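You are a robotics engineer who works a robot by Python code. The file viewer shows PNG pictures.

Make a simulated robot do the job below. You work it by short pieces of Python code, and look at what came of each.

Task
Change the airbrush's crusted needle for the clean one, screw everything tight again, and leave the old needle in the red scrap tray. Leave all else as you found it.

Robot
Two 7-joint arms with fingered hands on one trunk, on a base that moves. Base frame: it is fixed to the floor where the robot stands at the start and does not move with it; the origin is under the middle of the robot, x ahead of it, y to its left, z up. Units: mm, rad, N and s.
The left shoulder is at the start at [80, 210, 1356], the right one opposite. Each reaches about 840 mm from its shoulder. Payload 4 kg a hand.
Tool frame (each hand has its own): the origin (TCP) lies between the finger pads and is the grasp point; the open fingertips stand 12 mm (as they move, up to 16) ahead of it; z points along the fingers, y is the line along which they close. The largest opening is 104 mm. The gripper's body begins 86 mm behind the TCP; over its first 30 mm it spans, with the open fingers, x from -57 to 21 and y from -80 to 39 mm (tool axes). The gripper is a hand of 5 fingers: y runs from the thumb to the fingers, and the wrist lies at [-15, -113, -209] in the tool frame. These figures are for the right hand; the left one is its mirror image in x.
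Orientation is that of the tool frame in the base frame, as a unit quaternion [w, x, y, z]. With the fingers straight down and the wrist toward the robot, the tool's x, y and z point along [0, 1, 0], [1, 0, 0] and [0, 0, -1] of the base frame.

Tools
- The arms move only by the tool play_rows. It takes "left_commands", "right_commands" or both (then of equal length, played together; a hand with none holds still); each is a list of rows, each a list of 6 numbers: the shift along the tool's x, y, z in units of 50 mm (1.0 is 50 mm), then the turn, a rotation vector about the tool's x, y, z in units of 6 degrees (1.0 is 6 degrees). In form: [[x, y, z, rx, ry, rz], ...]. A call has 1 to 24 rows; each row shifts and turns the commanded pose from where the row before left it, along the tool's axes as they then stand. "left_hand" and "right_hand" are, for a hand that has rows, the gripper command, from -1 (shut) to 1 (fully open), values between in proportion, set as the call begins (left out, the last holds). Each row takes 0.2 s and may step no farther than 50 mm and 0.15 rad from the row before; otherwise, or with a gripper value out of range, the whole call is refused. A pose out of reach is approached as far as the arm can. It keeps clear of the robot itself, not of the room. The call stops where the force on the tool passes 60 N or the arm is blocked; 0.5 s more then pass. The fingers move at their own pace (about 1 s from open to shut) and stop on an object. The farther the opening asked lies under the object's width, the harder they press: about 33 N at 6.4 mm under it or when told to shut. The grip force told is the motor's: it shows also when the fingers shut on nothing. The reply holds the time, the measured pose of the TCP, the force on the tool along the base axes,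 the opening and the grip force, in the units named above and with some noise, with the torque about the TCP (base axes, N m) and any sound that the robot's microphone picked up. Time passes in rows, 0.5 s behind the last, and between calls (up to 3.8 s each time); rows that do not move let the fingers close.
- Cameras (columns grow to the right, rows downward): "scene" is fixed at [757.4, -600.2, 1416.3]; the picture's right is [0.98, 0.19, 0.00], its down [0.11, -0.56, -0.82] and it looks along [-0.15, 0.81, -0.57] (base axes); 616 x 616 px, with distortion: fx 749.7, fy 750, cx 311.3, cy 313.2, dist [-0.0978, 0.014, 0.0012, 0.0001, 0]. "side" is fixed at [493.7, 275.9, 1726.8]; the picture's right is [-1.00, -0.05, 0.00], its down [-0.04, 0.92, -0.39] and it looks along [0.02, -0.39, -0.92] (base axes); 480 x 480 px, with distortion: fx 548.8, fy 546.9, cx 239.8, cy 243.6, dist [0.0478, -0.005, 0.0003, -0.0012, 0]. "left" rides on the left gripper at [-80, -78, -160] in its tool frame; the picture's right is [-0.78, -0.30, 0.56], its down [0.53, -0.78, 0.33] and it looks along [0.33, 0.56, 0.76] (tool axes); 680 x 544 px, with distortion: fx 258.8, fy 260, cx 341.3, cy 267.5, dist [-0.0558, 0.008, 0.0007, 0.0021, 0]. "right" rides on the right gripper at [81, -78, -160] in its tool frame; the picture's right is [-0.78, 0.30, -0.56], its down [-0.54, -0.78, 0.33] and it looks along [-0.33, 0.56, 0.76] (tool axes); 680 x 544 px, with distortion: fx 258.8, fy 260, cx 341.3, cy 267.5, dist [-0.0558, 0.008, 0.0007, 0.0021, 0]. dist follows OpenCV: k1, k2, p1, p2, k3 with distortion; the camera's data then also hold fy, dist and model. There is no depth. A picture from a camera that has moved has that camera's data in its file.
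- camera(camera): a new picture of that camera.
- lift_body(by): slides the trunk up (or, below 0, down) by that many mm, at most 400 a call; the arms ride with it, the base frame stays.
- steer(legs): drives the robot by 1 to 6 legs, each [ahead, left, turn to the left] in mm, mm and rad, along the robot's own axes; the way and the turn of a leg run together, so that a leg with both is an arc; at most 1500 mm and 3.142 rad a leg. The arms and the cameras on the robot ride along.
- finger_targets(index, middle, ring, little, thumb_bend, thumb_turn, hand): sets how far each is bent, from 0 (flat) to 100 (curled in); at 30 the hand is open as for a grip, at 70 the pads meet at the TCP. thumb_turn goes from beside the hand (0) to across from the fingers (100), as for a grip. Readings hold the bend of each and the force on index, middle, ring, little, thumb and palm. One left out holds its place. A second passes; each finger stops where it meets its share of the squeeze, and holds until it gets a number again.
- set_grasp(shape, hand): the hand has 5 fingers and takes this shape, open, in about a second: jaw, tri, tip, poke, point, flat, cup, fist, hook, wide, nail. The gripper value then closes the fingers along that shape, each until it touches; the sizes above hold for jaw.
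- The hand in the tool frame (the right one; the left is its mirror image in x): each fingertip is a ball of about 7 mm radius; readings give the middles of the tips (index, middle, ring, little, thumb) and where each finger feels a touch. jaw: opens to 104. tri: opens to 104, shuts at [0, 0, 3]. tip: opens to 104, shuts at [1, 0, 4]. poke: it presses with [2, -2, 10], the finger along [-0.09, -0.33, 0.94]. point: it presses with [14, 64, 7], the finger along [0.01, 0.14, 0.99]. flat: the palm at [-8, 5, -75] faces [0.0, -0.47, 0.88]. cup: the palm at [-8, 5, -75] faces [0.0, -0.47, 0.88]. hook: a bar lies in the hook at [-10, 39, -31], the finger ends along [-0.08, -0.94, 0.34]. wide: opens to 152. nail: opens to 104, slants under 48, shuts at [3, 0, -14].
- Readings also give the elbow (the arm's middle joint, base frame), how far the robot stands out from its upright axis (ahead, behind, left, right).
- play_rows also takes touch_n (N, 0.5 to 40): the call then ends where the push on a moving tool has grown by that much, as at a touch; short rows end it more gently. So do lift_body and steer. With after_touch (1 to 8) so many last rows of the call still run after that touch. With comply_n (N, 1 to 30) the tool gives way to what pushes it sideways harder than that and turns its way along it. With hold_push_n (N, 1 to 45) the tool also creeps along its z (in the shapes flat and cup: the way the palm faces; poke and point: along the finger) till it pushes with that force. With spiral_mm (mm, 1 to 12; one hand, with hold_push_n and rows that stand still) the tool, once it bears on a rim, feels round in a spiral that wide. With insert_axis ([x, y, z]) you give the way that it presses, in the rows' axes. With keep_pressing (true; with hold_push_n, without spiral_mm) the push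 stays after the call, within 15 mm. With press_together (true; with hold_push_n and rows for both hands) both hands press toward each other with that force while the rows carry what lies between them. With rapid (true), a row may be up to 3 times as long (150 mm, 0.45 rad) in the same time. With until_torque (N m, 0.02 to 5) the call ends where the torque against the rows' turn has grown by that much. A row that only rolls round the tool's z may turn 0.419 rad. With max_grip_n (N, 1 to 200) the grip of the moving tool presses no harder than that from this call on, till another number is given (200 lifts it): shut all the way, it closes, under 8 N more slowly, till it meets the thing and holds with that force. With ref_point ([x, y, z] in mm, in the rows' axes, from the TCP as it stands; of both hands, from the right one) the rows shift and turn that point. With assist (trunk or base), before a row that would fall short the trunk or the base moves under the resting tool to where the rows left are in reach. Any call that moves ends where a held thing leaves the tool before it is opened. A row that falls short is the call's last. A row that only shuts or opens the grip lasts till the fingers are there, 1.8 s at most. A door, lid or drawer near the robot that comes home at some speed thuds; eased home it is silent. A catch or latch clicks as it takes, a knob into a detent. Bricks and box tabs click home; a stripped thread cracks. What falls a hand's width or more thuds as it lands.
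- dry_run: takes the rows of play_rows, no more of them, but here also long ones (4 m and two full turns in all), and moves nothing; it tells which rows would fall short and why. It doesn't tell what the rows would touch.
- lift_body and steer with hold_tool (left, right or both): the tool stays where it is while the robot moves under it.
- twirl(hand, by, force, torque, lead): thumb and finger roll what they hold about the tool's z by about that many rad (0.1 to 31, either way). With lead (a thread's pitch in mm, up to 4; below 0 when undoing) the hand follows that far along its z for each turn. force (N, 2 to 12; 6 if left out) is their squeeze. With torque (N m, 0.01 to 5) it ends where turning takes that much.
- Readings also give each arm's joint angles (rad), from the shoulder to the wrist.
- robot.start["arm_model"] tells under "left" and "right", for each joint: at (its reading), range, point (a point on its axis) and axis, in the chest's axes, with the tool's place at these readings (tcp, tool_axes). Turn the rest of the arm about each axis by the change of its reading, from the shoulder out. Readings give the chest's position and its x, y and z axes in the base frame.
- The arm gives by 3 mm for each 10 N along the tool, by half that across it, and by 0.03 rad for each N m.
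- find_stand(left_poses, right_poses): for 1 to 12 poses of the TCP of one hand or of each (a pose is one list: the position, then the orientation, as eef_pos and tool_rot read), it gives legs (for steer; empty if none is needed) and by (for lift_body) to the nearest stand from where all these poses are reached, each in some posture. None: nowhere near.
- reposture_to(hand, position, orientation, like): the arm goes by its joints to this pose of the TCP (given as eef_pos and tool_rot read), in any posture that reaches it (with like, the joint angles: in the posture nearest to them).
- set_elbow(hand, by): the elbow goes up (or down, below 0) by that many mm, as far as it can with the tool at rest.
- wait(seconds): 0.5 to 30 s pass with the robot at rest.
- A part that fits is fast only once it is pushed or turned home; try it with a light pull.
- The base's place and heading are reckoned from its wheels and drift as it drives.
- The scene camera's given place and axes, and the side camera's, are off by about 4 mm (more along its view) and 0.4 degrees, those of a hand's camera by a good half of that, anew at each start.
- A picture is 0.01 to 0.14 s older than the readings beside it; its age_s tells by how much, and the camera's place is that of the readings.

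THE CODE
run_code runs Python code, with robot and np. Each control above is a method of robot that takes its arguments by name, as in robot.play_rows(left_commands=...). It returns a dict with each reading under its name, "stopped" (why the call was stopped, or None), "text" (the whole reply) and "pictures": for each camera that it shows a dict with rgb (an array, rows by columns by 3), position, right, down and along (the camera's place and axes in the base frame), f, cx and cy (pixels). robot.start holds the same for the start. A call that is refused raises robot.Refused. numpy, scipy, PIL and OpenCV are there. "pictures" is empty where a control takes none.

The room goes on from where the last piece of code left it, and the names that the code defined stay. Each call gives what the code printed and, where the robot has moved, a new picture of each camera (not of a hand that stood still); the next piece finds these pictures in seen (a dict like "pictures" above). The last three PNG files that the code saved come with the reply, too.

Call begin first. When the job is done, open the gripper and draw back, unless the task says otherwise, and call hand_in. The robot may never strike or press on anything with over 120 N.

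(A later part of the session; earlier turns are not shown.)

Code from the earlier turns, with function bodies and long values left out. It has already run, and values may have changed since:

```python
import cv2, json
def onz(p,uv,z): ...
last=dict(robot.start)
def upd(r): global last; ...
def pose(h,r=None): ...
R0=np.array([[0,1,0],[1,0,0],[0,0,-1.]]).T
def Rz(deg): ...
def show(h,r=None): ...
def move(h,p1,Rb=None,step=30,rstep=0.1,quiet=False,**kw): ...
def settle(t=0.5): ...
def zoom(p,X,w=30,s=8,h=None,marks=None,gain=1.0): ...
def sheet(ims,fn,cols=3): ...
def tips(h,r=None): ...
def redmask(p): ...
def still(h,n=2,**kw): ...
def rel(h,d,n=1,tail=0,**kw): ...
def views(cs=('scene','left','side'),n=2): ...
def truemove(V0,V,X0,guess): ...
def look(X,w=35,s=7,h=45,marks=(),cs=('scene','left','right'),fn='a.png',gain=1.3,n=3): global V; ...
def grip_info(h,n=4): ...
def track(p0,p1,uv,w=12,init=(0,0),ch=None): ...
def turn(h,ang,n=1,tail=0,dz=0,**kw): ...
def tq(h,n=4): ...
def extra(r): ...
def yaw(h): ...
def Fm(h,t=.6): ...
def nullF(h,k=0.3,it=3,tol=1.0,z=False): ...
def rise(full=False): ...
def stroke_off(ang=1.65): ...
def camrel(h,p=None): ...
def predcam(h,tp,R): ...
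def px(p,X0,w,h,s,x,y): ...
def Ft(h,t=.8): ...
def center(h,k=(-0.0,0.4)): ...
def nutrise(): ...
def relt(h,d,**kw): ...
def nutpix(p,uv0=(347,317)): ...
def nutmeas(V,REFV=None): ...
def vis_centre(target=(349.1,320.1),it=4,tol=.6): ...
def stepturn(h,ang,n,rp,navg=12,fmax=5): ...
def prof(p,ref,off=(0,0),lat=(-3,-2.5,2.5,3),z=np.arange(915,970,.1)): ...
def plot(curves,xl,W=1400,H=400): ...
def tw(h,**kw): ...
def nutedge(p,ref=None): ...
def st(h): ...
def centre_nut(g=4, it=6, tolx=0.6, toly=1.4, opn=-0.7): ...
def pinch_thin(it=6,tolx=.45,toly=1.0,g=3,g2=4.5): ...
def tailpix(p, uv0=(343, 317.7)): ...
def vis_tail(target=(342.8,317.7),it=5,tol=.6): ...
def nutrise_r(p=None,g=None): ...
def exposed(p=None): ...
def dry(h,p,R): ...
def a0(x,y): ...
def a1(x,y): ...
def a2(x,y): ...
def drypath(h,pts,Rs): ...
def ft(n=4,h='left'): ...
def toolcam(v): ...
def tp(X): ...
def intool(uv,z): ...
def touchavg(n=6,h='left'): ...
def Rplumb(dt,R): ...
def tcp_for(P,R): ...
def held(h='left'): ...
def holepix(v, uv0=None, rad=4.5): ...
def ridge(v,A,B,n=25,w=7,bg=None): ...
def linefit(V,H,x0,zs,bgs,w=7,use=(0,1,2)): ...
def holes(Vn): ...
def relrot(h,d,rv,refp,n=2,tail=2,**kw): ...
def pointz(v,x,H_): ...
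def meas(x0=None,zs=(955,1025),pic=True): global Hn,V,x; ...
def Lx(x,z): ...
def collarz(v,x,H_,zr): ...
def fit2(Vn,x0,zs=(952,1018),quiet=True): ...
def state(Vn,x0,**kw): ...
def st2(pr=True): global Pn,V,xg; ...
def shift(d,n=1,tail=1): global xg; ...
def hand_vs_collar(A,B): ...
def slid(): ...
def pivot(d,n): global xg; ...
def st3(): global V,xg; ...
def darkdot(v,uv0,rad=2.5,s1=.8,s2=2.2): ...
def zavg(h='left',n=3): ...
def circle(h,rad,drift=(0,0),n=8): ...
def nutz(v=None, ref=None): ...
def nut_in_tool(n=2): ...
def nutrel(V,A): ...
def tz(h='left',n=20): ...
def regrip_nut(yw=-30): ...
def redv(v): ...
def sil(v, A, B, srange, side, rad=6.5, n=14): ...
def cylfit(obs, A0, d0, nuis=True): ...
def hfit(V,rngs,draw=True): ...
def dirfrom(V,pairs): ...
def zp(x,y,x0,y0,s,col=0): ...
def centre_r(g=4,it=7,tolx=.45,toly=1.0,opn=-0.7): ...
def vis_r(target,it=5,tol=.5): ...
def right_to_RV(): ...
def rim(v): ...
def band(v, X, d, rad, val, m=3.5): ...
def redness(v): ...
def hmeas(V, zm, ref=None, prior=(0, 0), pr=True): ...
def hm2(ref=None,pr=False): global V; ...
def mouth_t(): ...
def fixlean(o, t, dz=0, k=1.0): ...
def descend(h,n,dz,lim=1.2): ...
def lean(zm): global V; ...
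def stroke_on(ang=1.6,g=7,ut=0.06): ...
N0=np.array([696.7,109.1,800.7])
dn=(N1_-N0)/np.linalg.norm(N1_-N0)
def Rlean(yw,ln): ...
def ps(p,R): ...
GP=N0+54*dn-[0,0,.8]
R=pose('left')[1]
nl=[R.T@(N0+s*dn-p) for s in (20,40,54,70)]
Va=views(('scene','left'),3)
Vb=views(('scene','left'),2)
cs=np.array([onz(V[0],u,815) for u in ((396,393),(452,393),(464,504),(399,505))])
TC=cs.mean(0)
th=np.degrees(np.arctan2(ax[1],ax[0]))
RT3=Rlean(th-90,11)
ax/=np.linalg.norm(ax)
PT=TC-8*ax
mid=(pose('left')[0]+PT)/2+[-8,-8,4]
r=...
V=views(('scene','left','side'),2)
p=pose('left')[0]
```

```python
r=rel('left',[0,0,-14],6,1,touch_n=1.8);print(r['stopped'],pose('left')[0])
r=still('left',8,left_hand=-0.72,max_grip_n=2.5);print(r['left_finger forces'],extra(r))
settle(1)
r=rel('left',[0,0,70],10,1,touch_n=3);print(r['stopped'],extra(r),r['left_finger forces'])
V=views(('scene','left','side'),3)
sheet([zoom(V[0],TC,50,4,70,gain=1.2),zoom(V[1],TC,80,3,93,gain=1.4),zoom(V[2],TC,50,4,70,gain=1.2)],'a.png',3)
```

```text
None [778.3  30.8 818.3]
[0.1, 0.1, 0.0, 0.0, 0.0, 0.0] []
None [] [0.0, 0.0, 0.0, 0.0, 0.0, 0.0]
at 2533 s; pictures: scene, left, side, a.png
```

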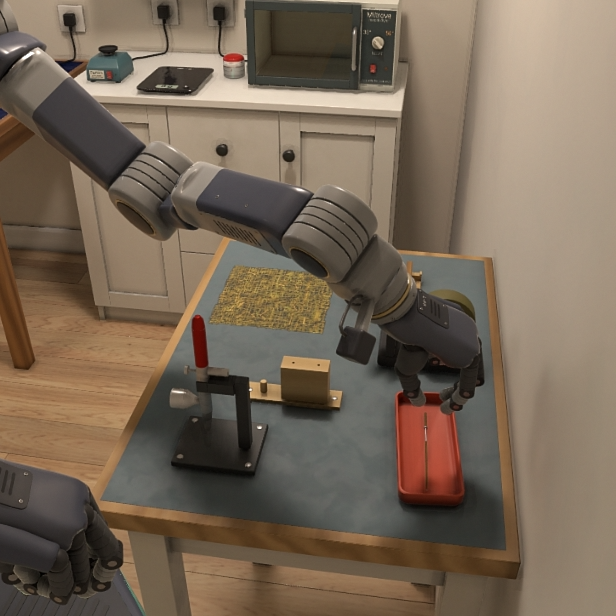

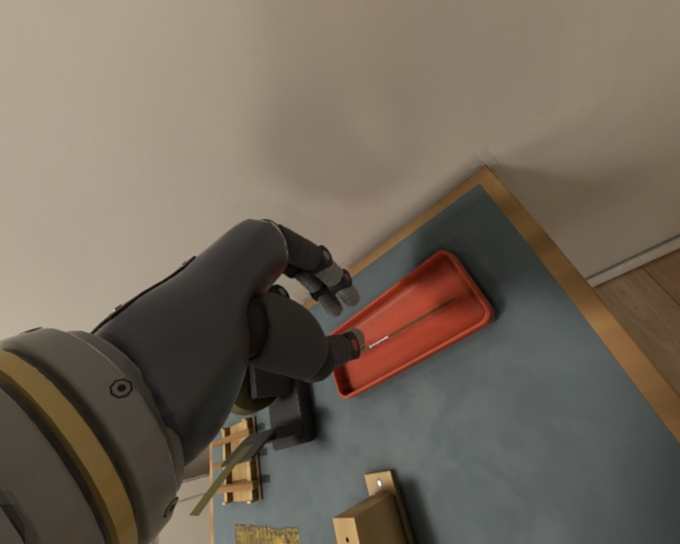

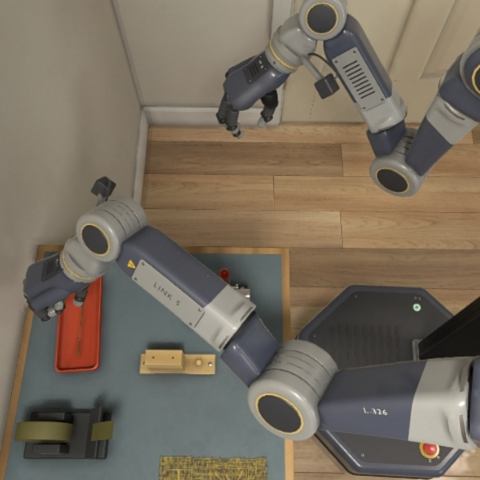

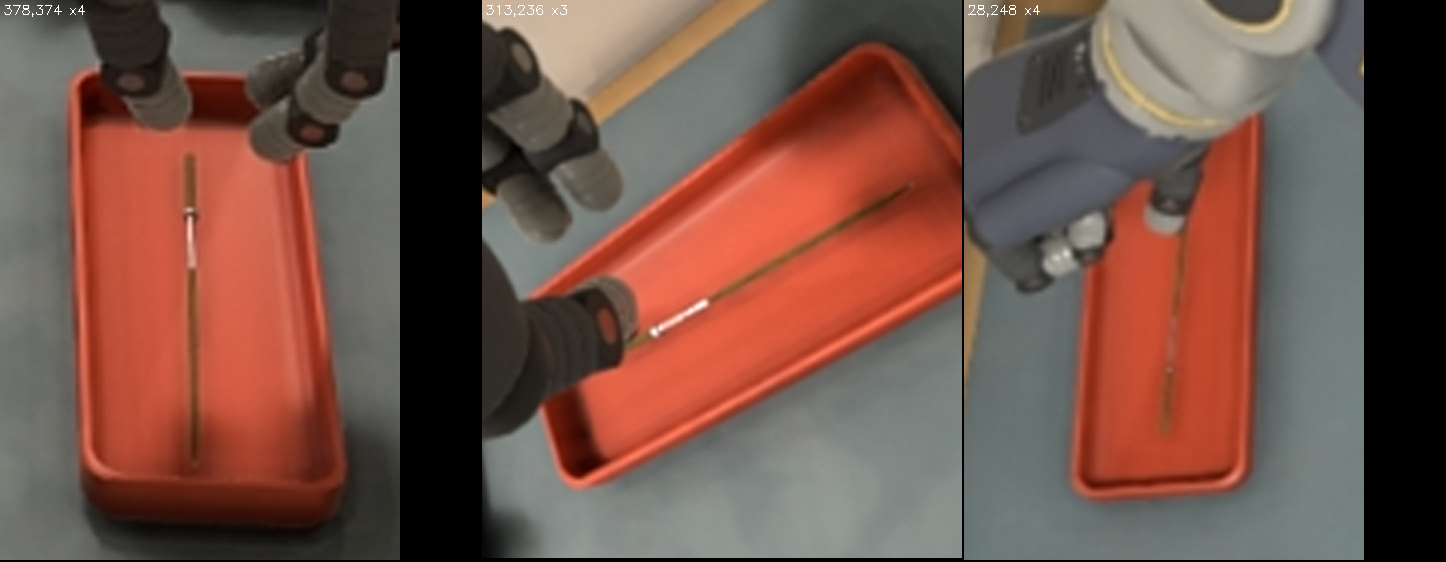

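```python
r=upd(robot.lift_body(by=150));print(r['stopped'],extra(r));show('left')
move('left',[690,120,1090],Rz(-10)@R0,step=20,rstep=.06)
move('left',[520,270,1100],Rz(-20)@R0,step=20,rstep=.06)
r=upd(robot.steer(legs=[[-100,0,0]]));print(r['stopped'],r['robot x, y, heading'])
r=upd(robot.play_rows(left_commands=[[0]*6]*8,right_commands=[[0]*6]*8,left_hand=1,right_hand=1,max_grip_n=200));show('left');show('right')
settle(3)
V=views(('scene','side'),4)
s0=robot.start['pictures']
rise.g=0;print('handle rise',rise())
a=dict(s0['scene']);a['rgbf']=a['rgb'].astype(float)
for nm,uv in (('tray',(402,396)),('tray2',(458,498)),('dispenser',(440,335)),('tape',(365,280)),('rack',(300,380)),('stand',(182,458)),('cloth',(270,300)),('pallet',(385,290)),('trigger',(190,370)),('handle top',(198,320))):
    print(nm,track(a,V[0],uv,7).round(2))
cr=lambda im:cv2.resize(im[235:530,90:520],None,fx=1.6,fy=1.6,interpolation=cv2.INTER_CUBIC)
sheet([cr(a['rgb']),cr(V[0]['rgb'])],'a.png',2)
```

```text
None []
left t 2534.9 pos [ 777.8   30.5 1038.4] rot [11.12  0.41  6.01] F [-0.3, 0.5, 0.6] open 14.9 grip 0.2 stopped None
left t 2536.8 pos [ 691.8  121.7 1091.1] rot [ -0.24  -0.08 -10.14] F [0.3, -0.3, 0.7] open 14.9 grip 0.0 stopped None
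left t 2540.2 pos [ 517.4  269.2 1102.7] rot [  0.16   0.33 -19.79] F [-0.3, 0.5, 0.5] open 14.9 grip 0.0 stopped None
None [9.0, -1.0, -0.001]
left t 2548.4 pos [ 419.6  267.4 1102.2] rot [  0.16   0.33 -19.63] F [0.1, 0.1, -0.2] open 103.1 grip 0.0 stopped None
right t 2548.4 pos [ 405.7 -286.5 1079.7] rot [ 0.16  0.49 19.95] F [0.1, -0.2, 0.5] open 95.0 grip 0.0 stopped None
handle rise 0.02
tray [0.1 0.6]
tray2 [0.38 0.81]
dispenser [-1.55 -0.27]
tape [-0.01 -0.01]
rack [ 0.35 -0.08]
stand [-0.07 -0.03]
cloth [-0.01  0.  ]
pallet [0.   0.02]
trigger [-0.2   2.56]
handle top [0.09 0.15]
at 2552 s; pictures: scene, right, left, side, a.png
```

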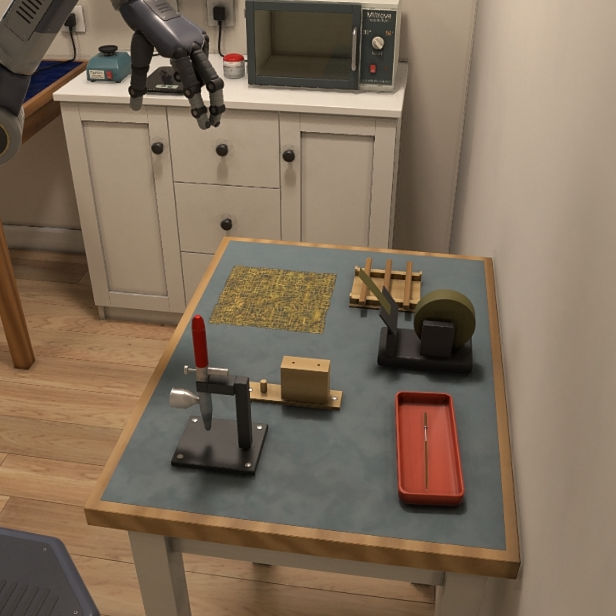

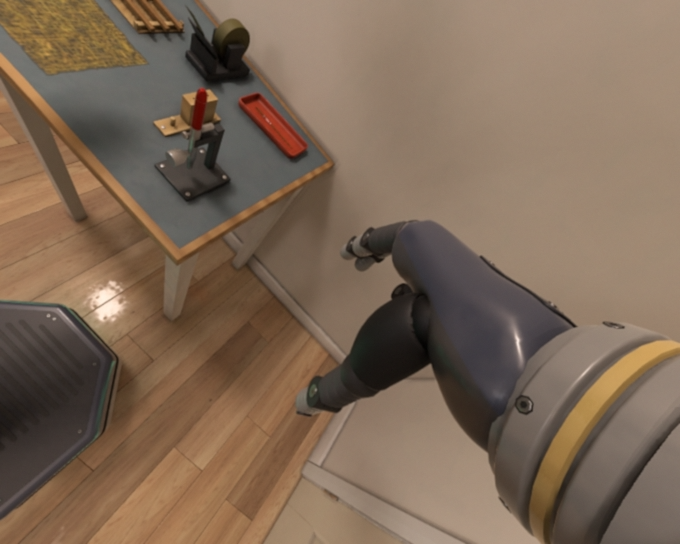

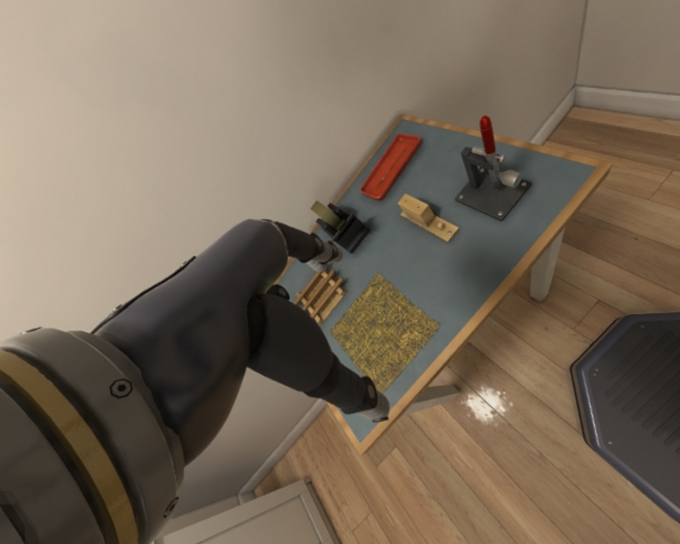

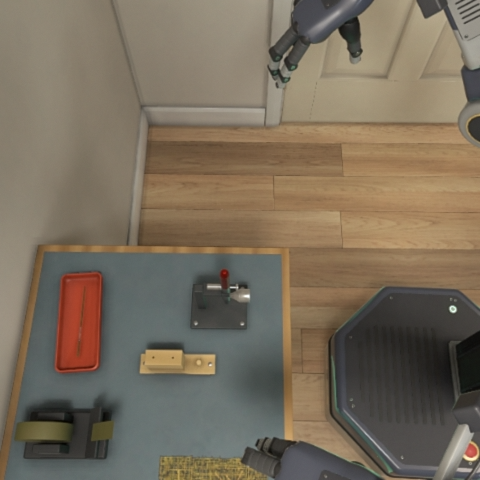

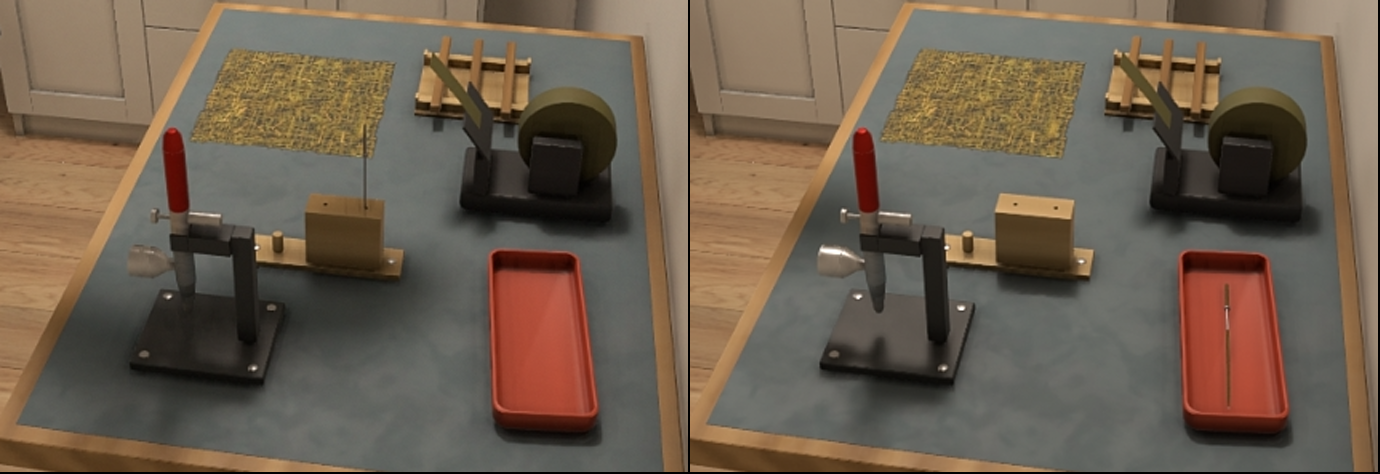

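```python
sheet([zoom(x_,uv,w,s,h,gain=1.4) for uv,w,s,h in (((200,375),36,6,30),((428,335),54,4,45)) for x_ in (a,V[0])],'a.png',2)
```

```text
at 2552 s; pictures: a.png
```

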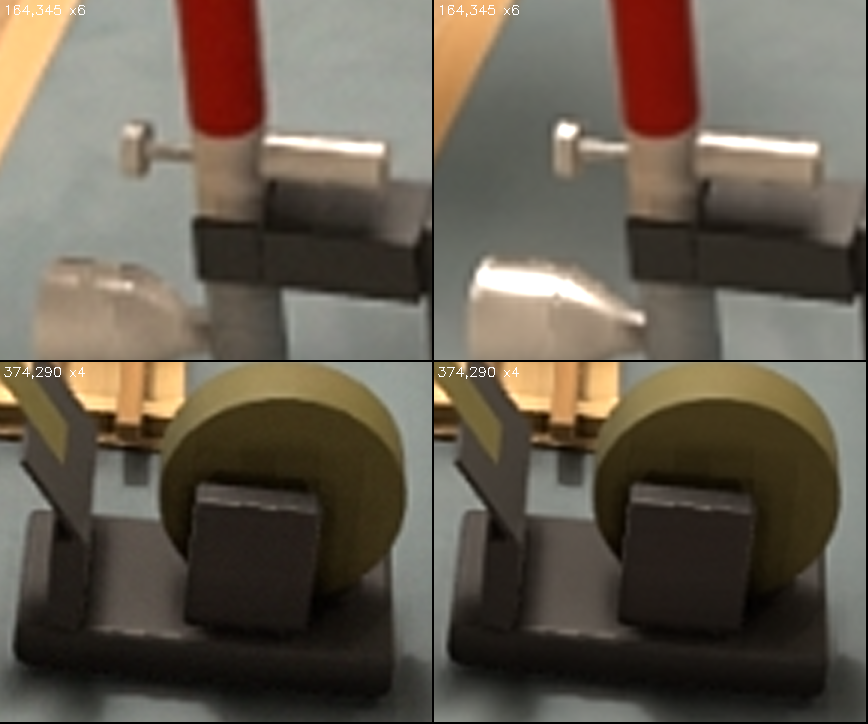

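Request:
hand_in()

```text
Handed in.
```

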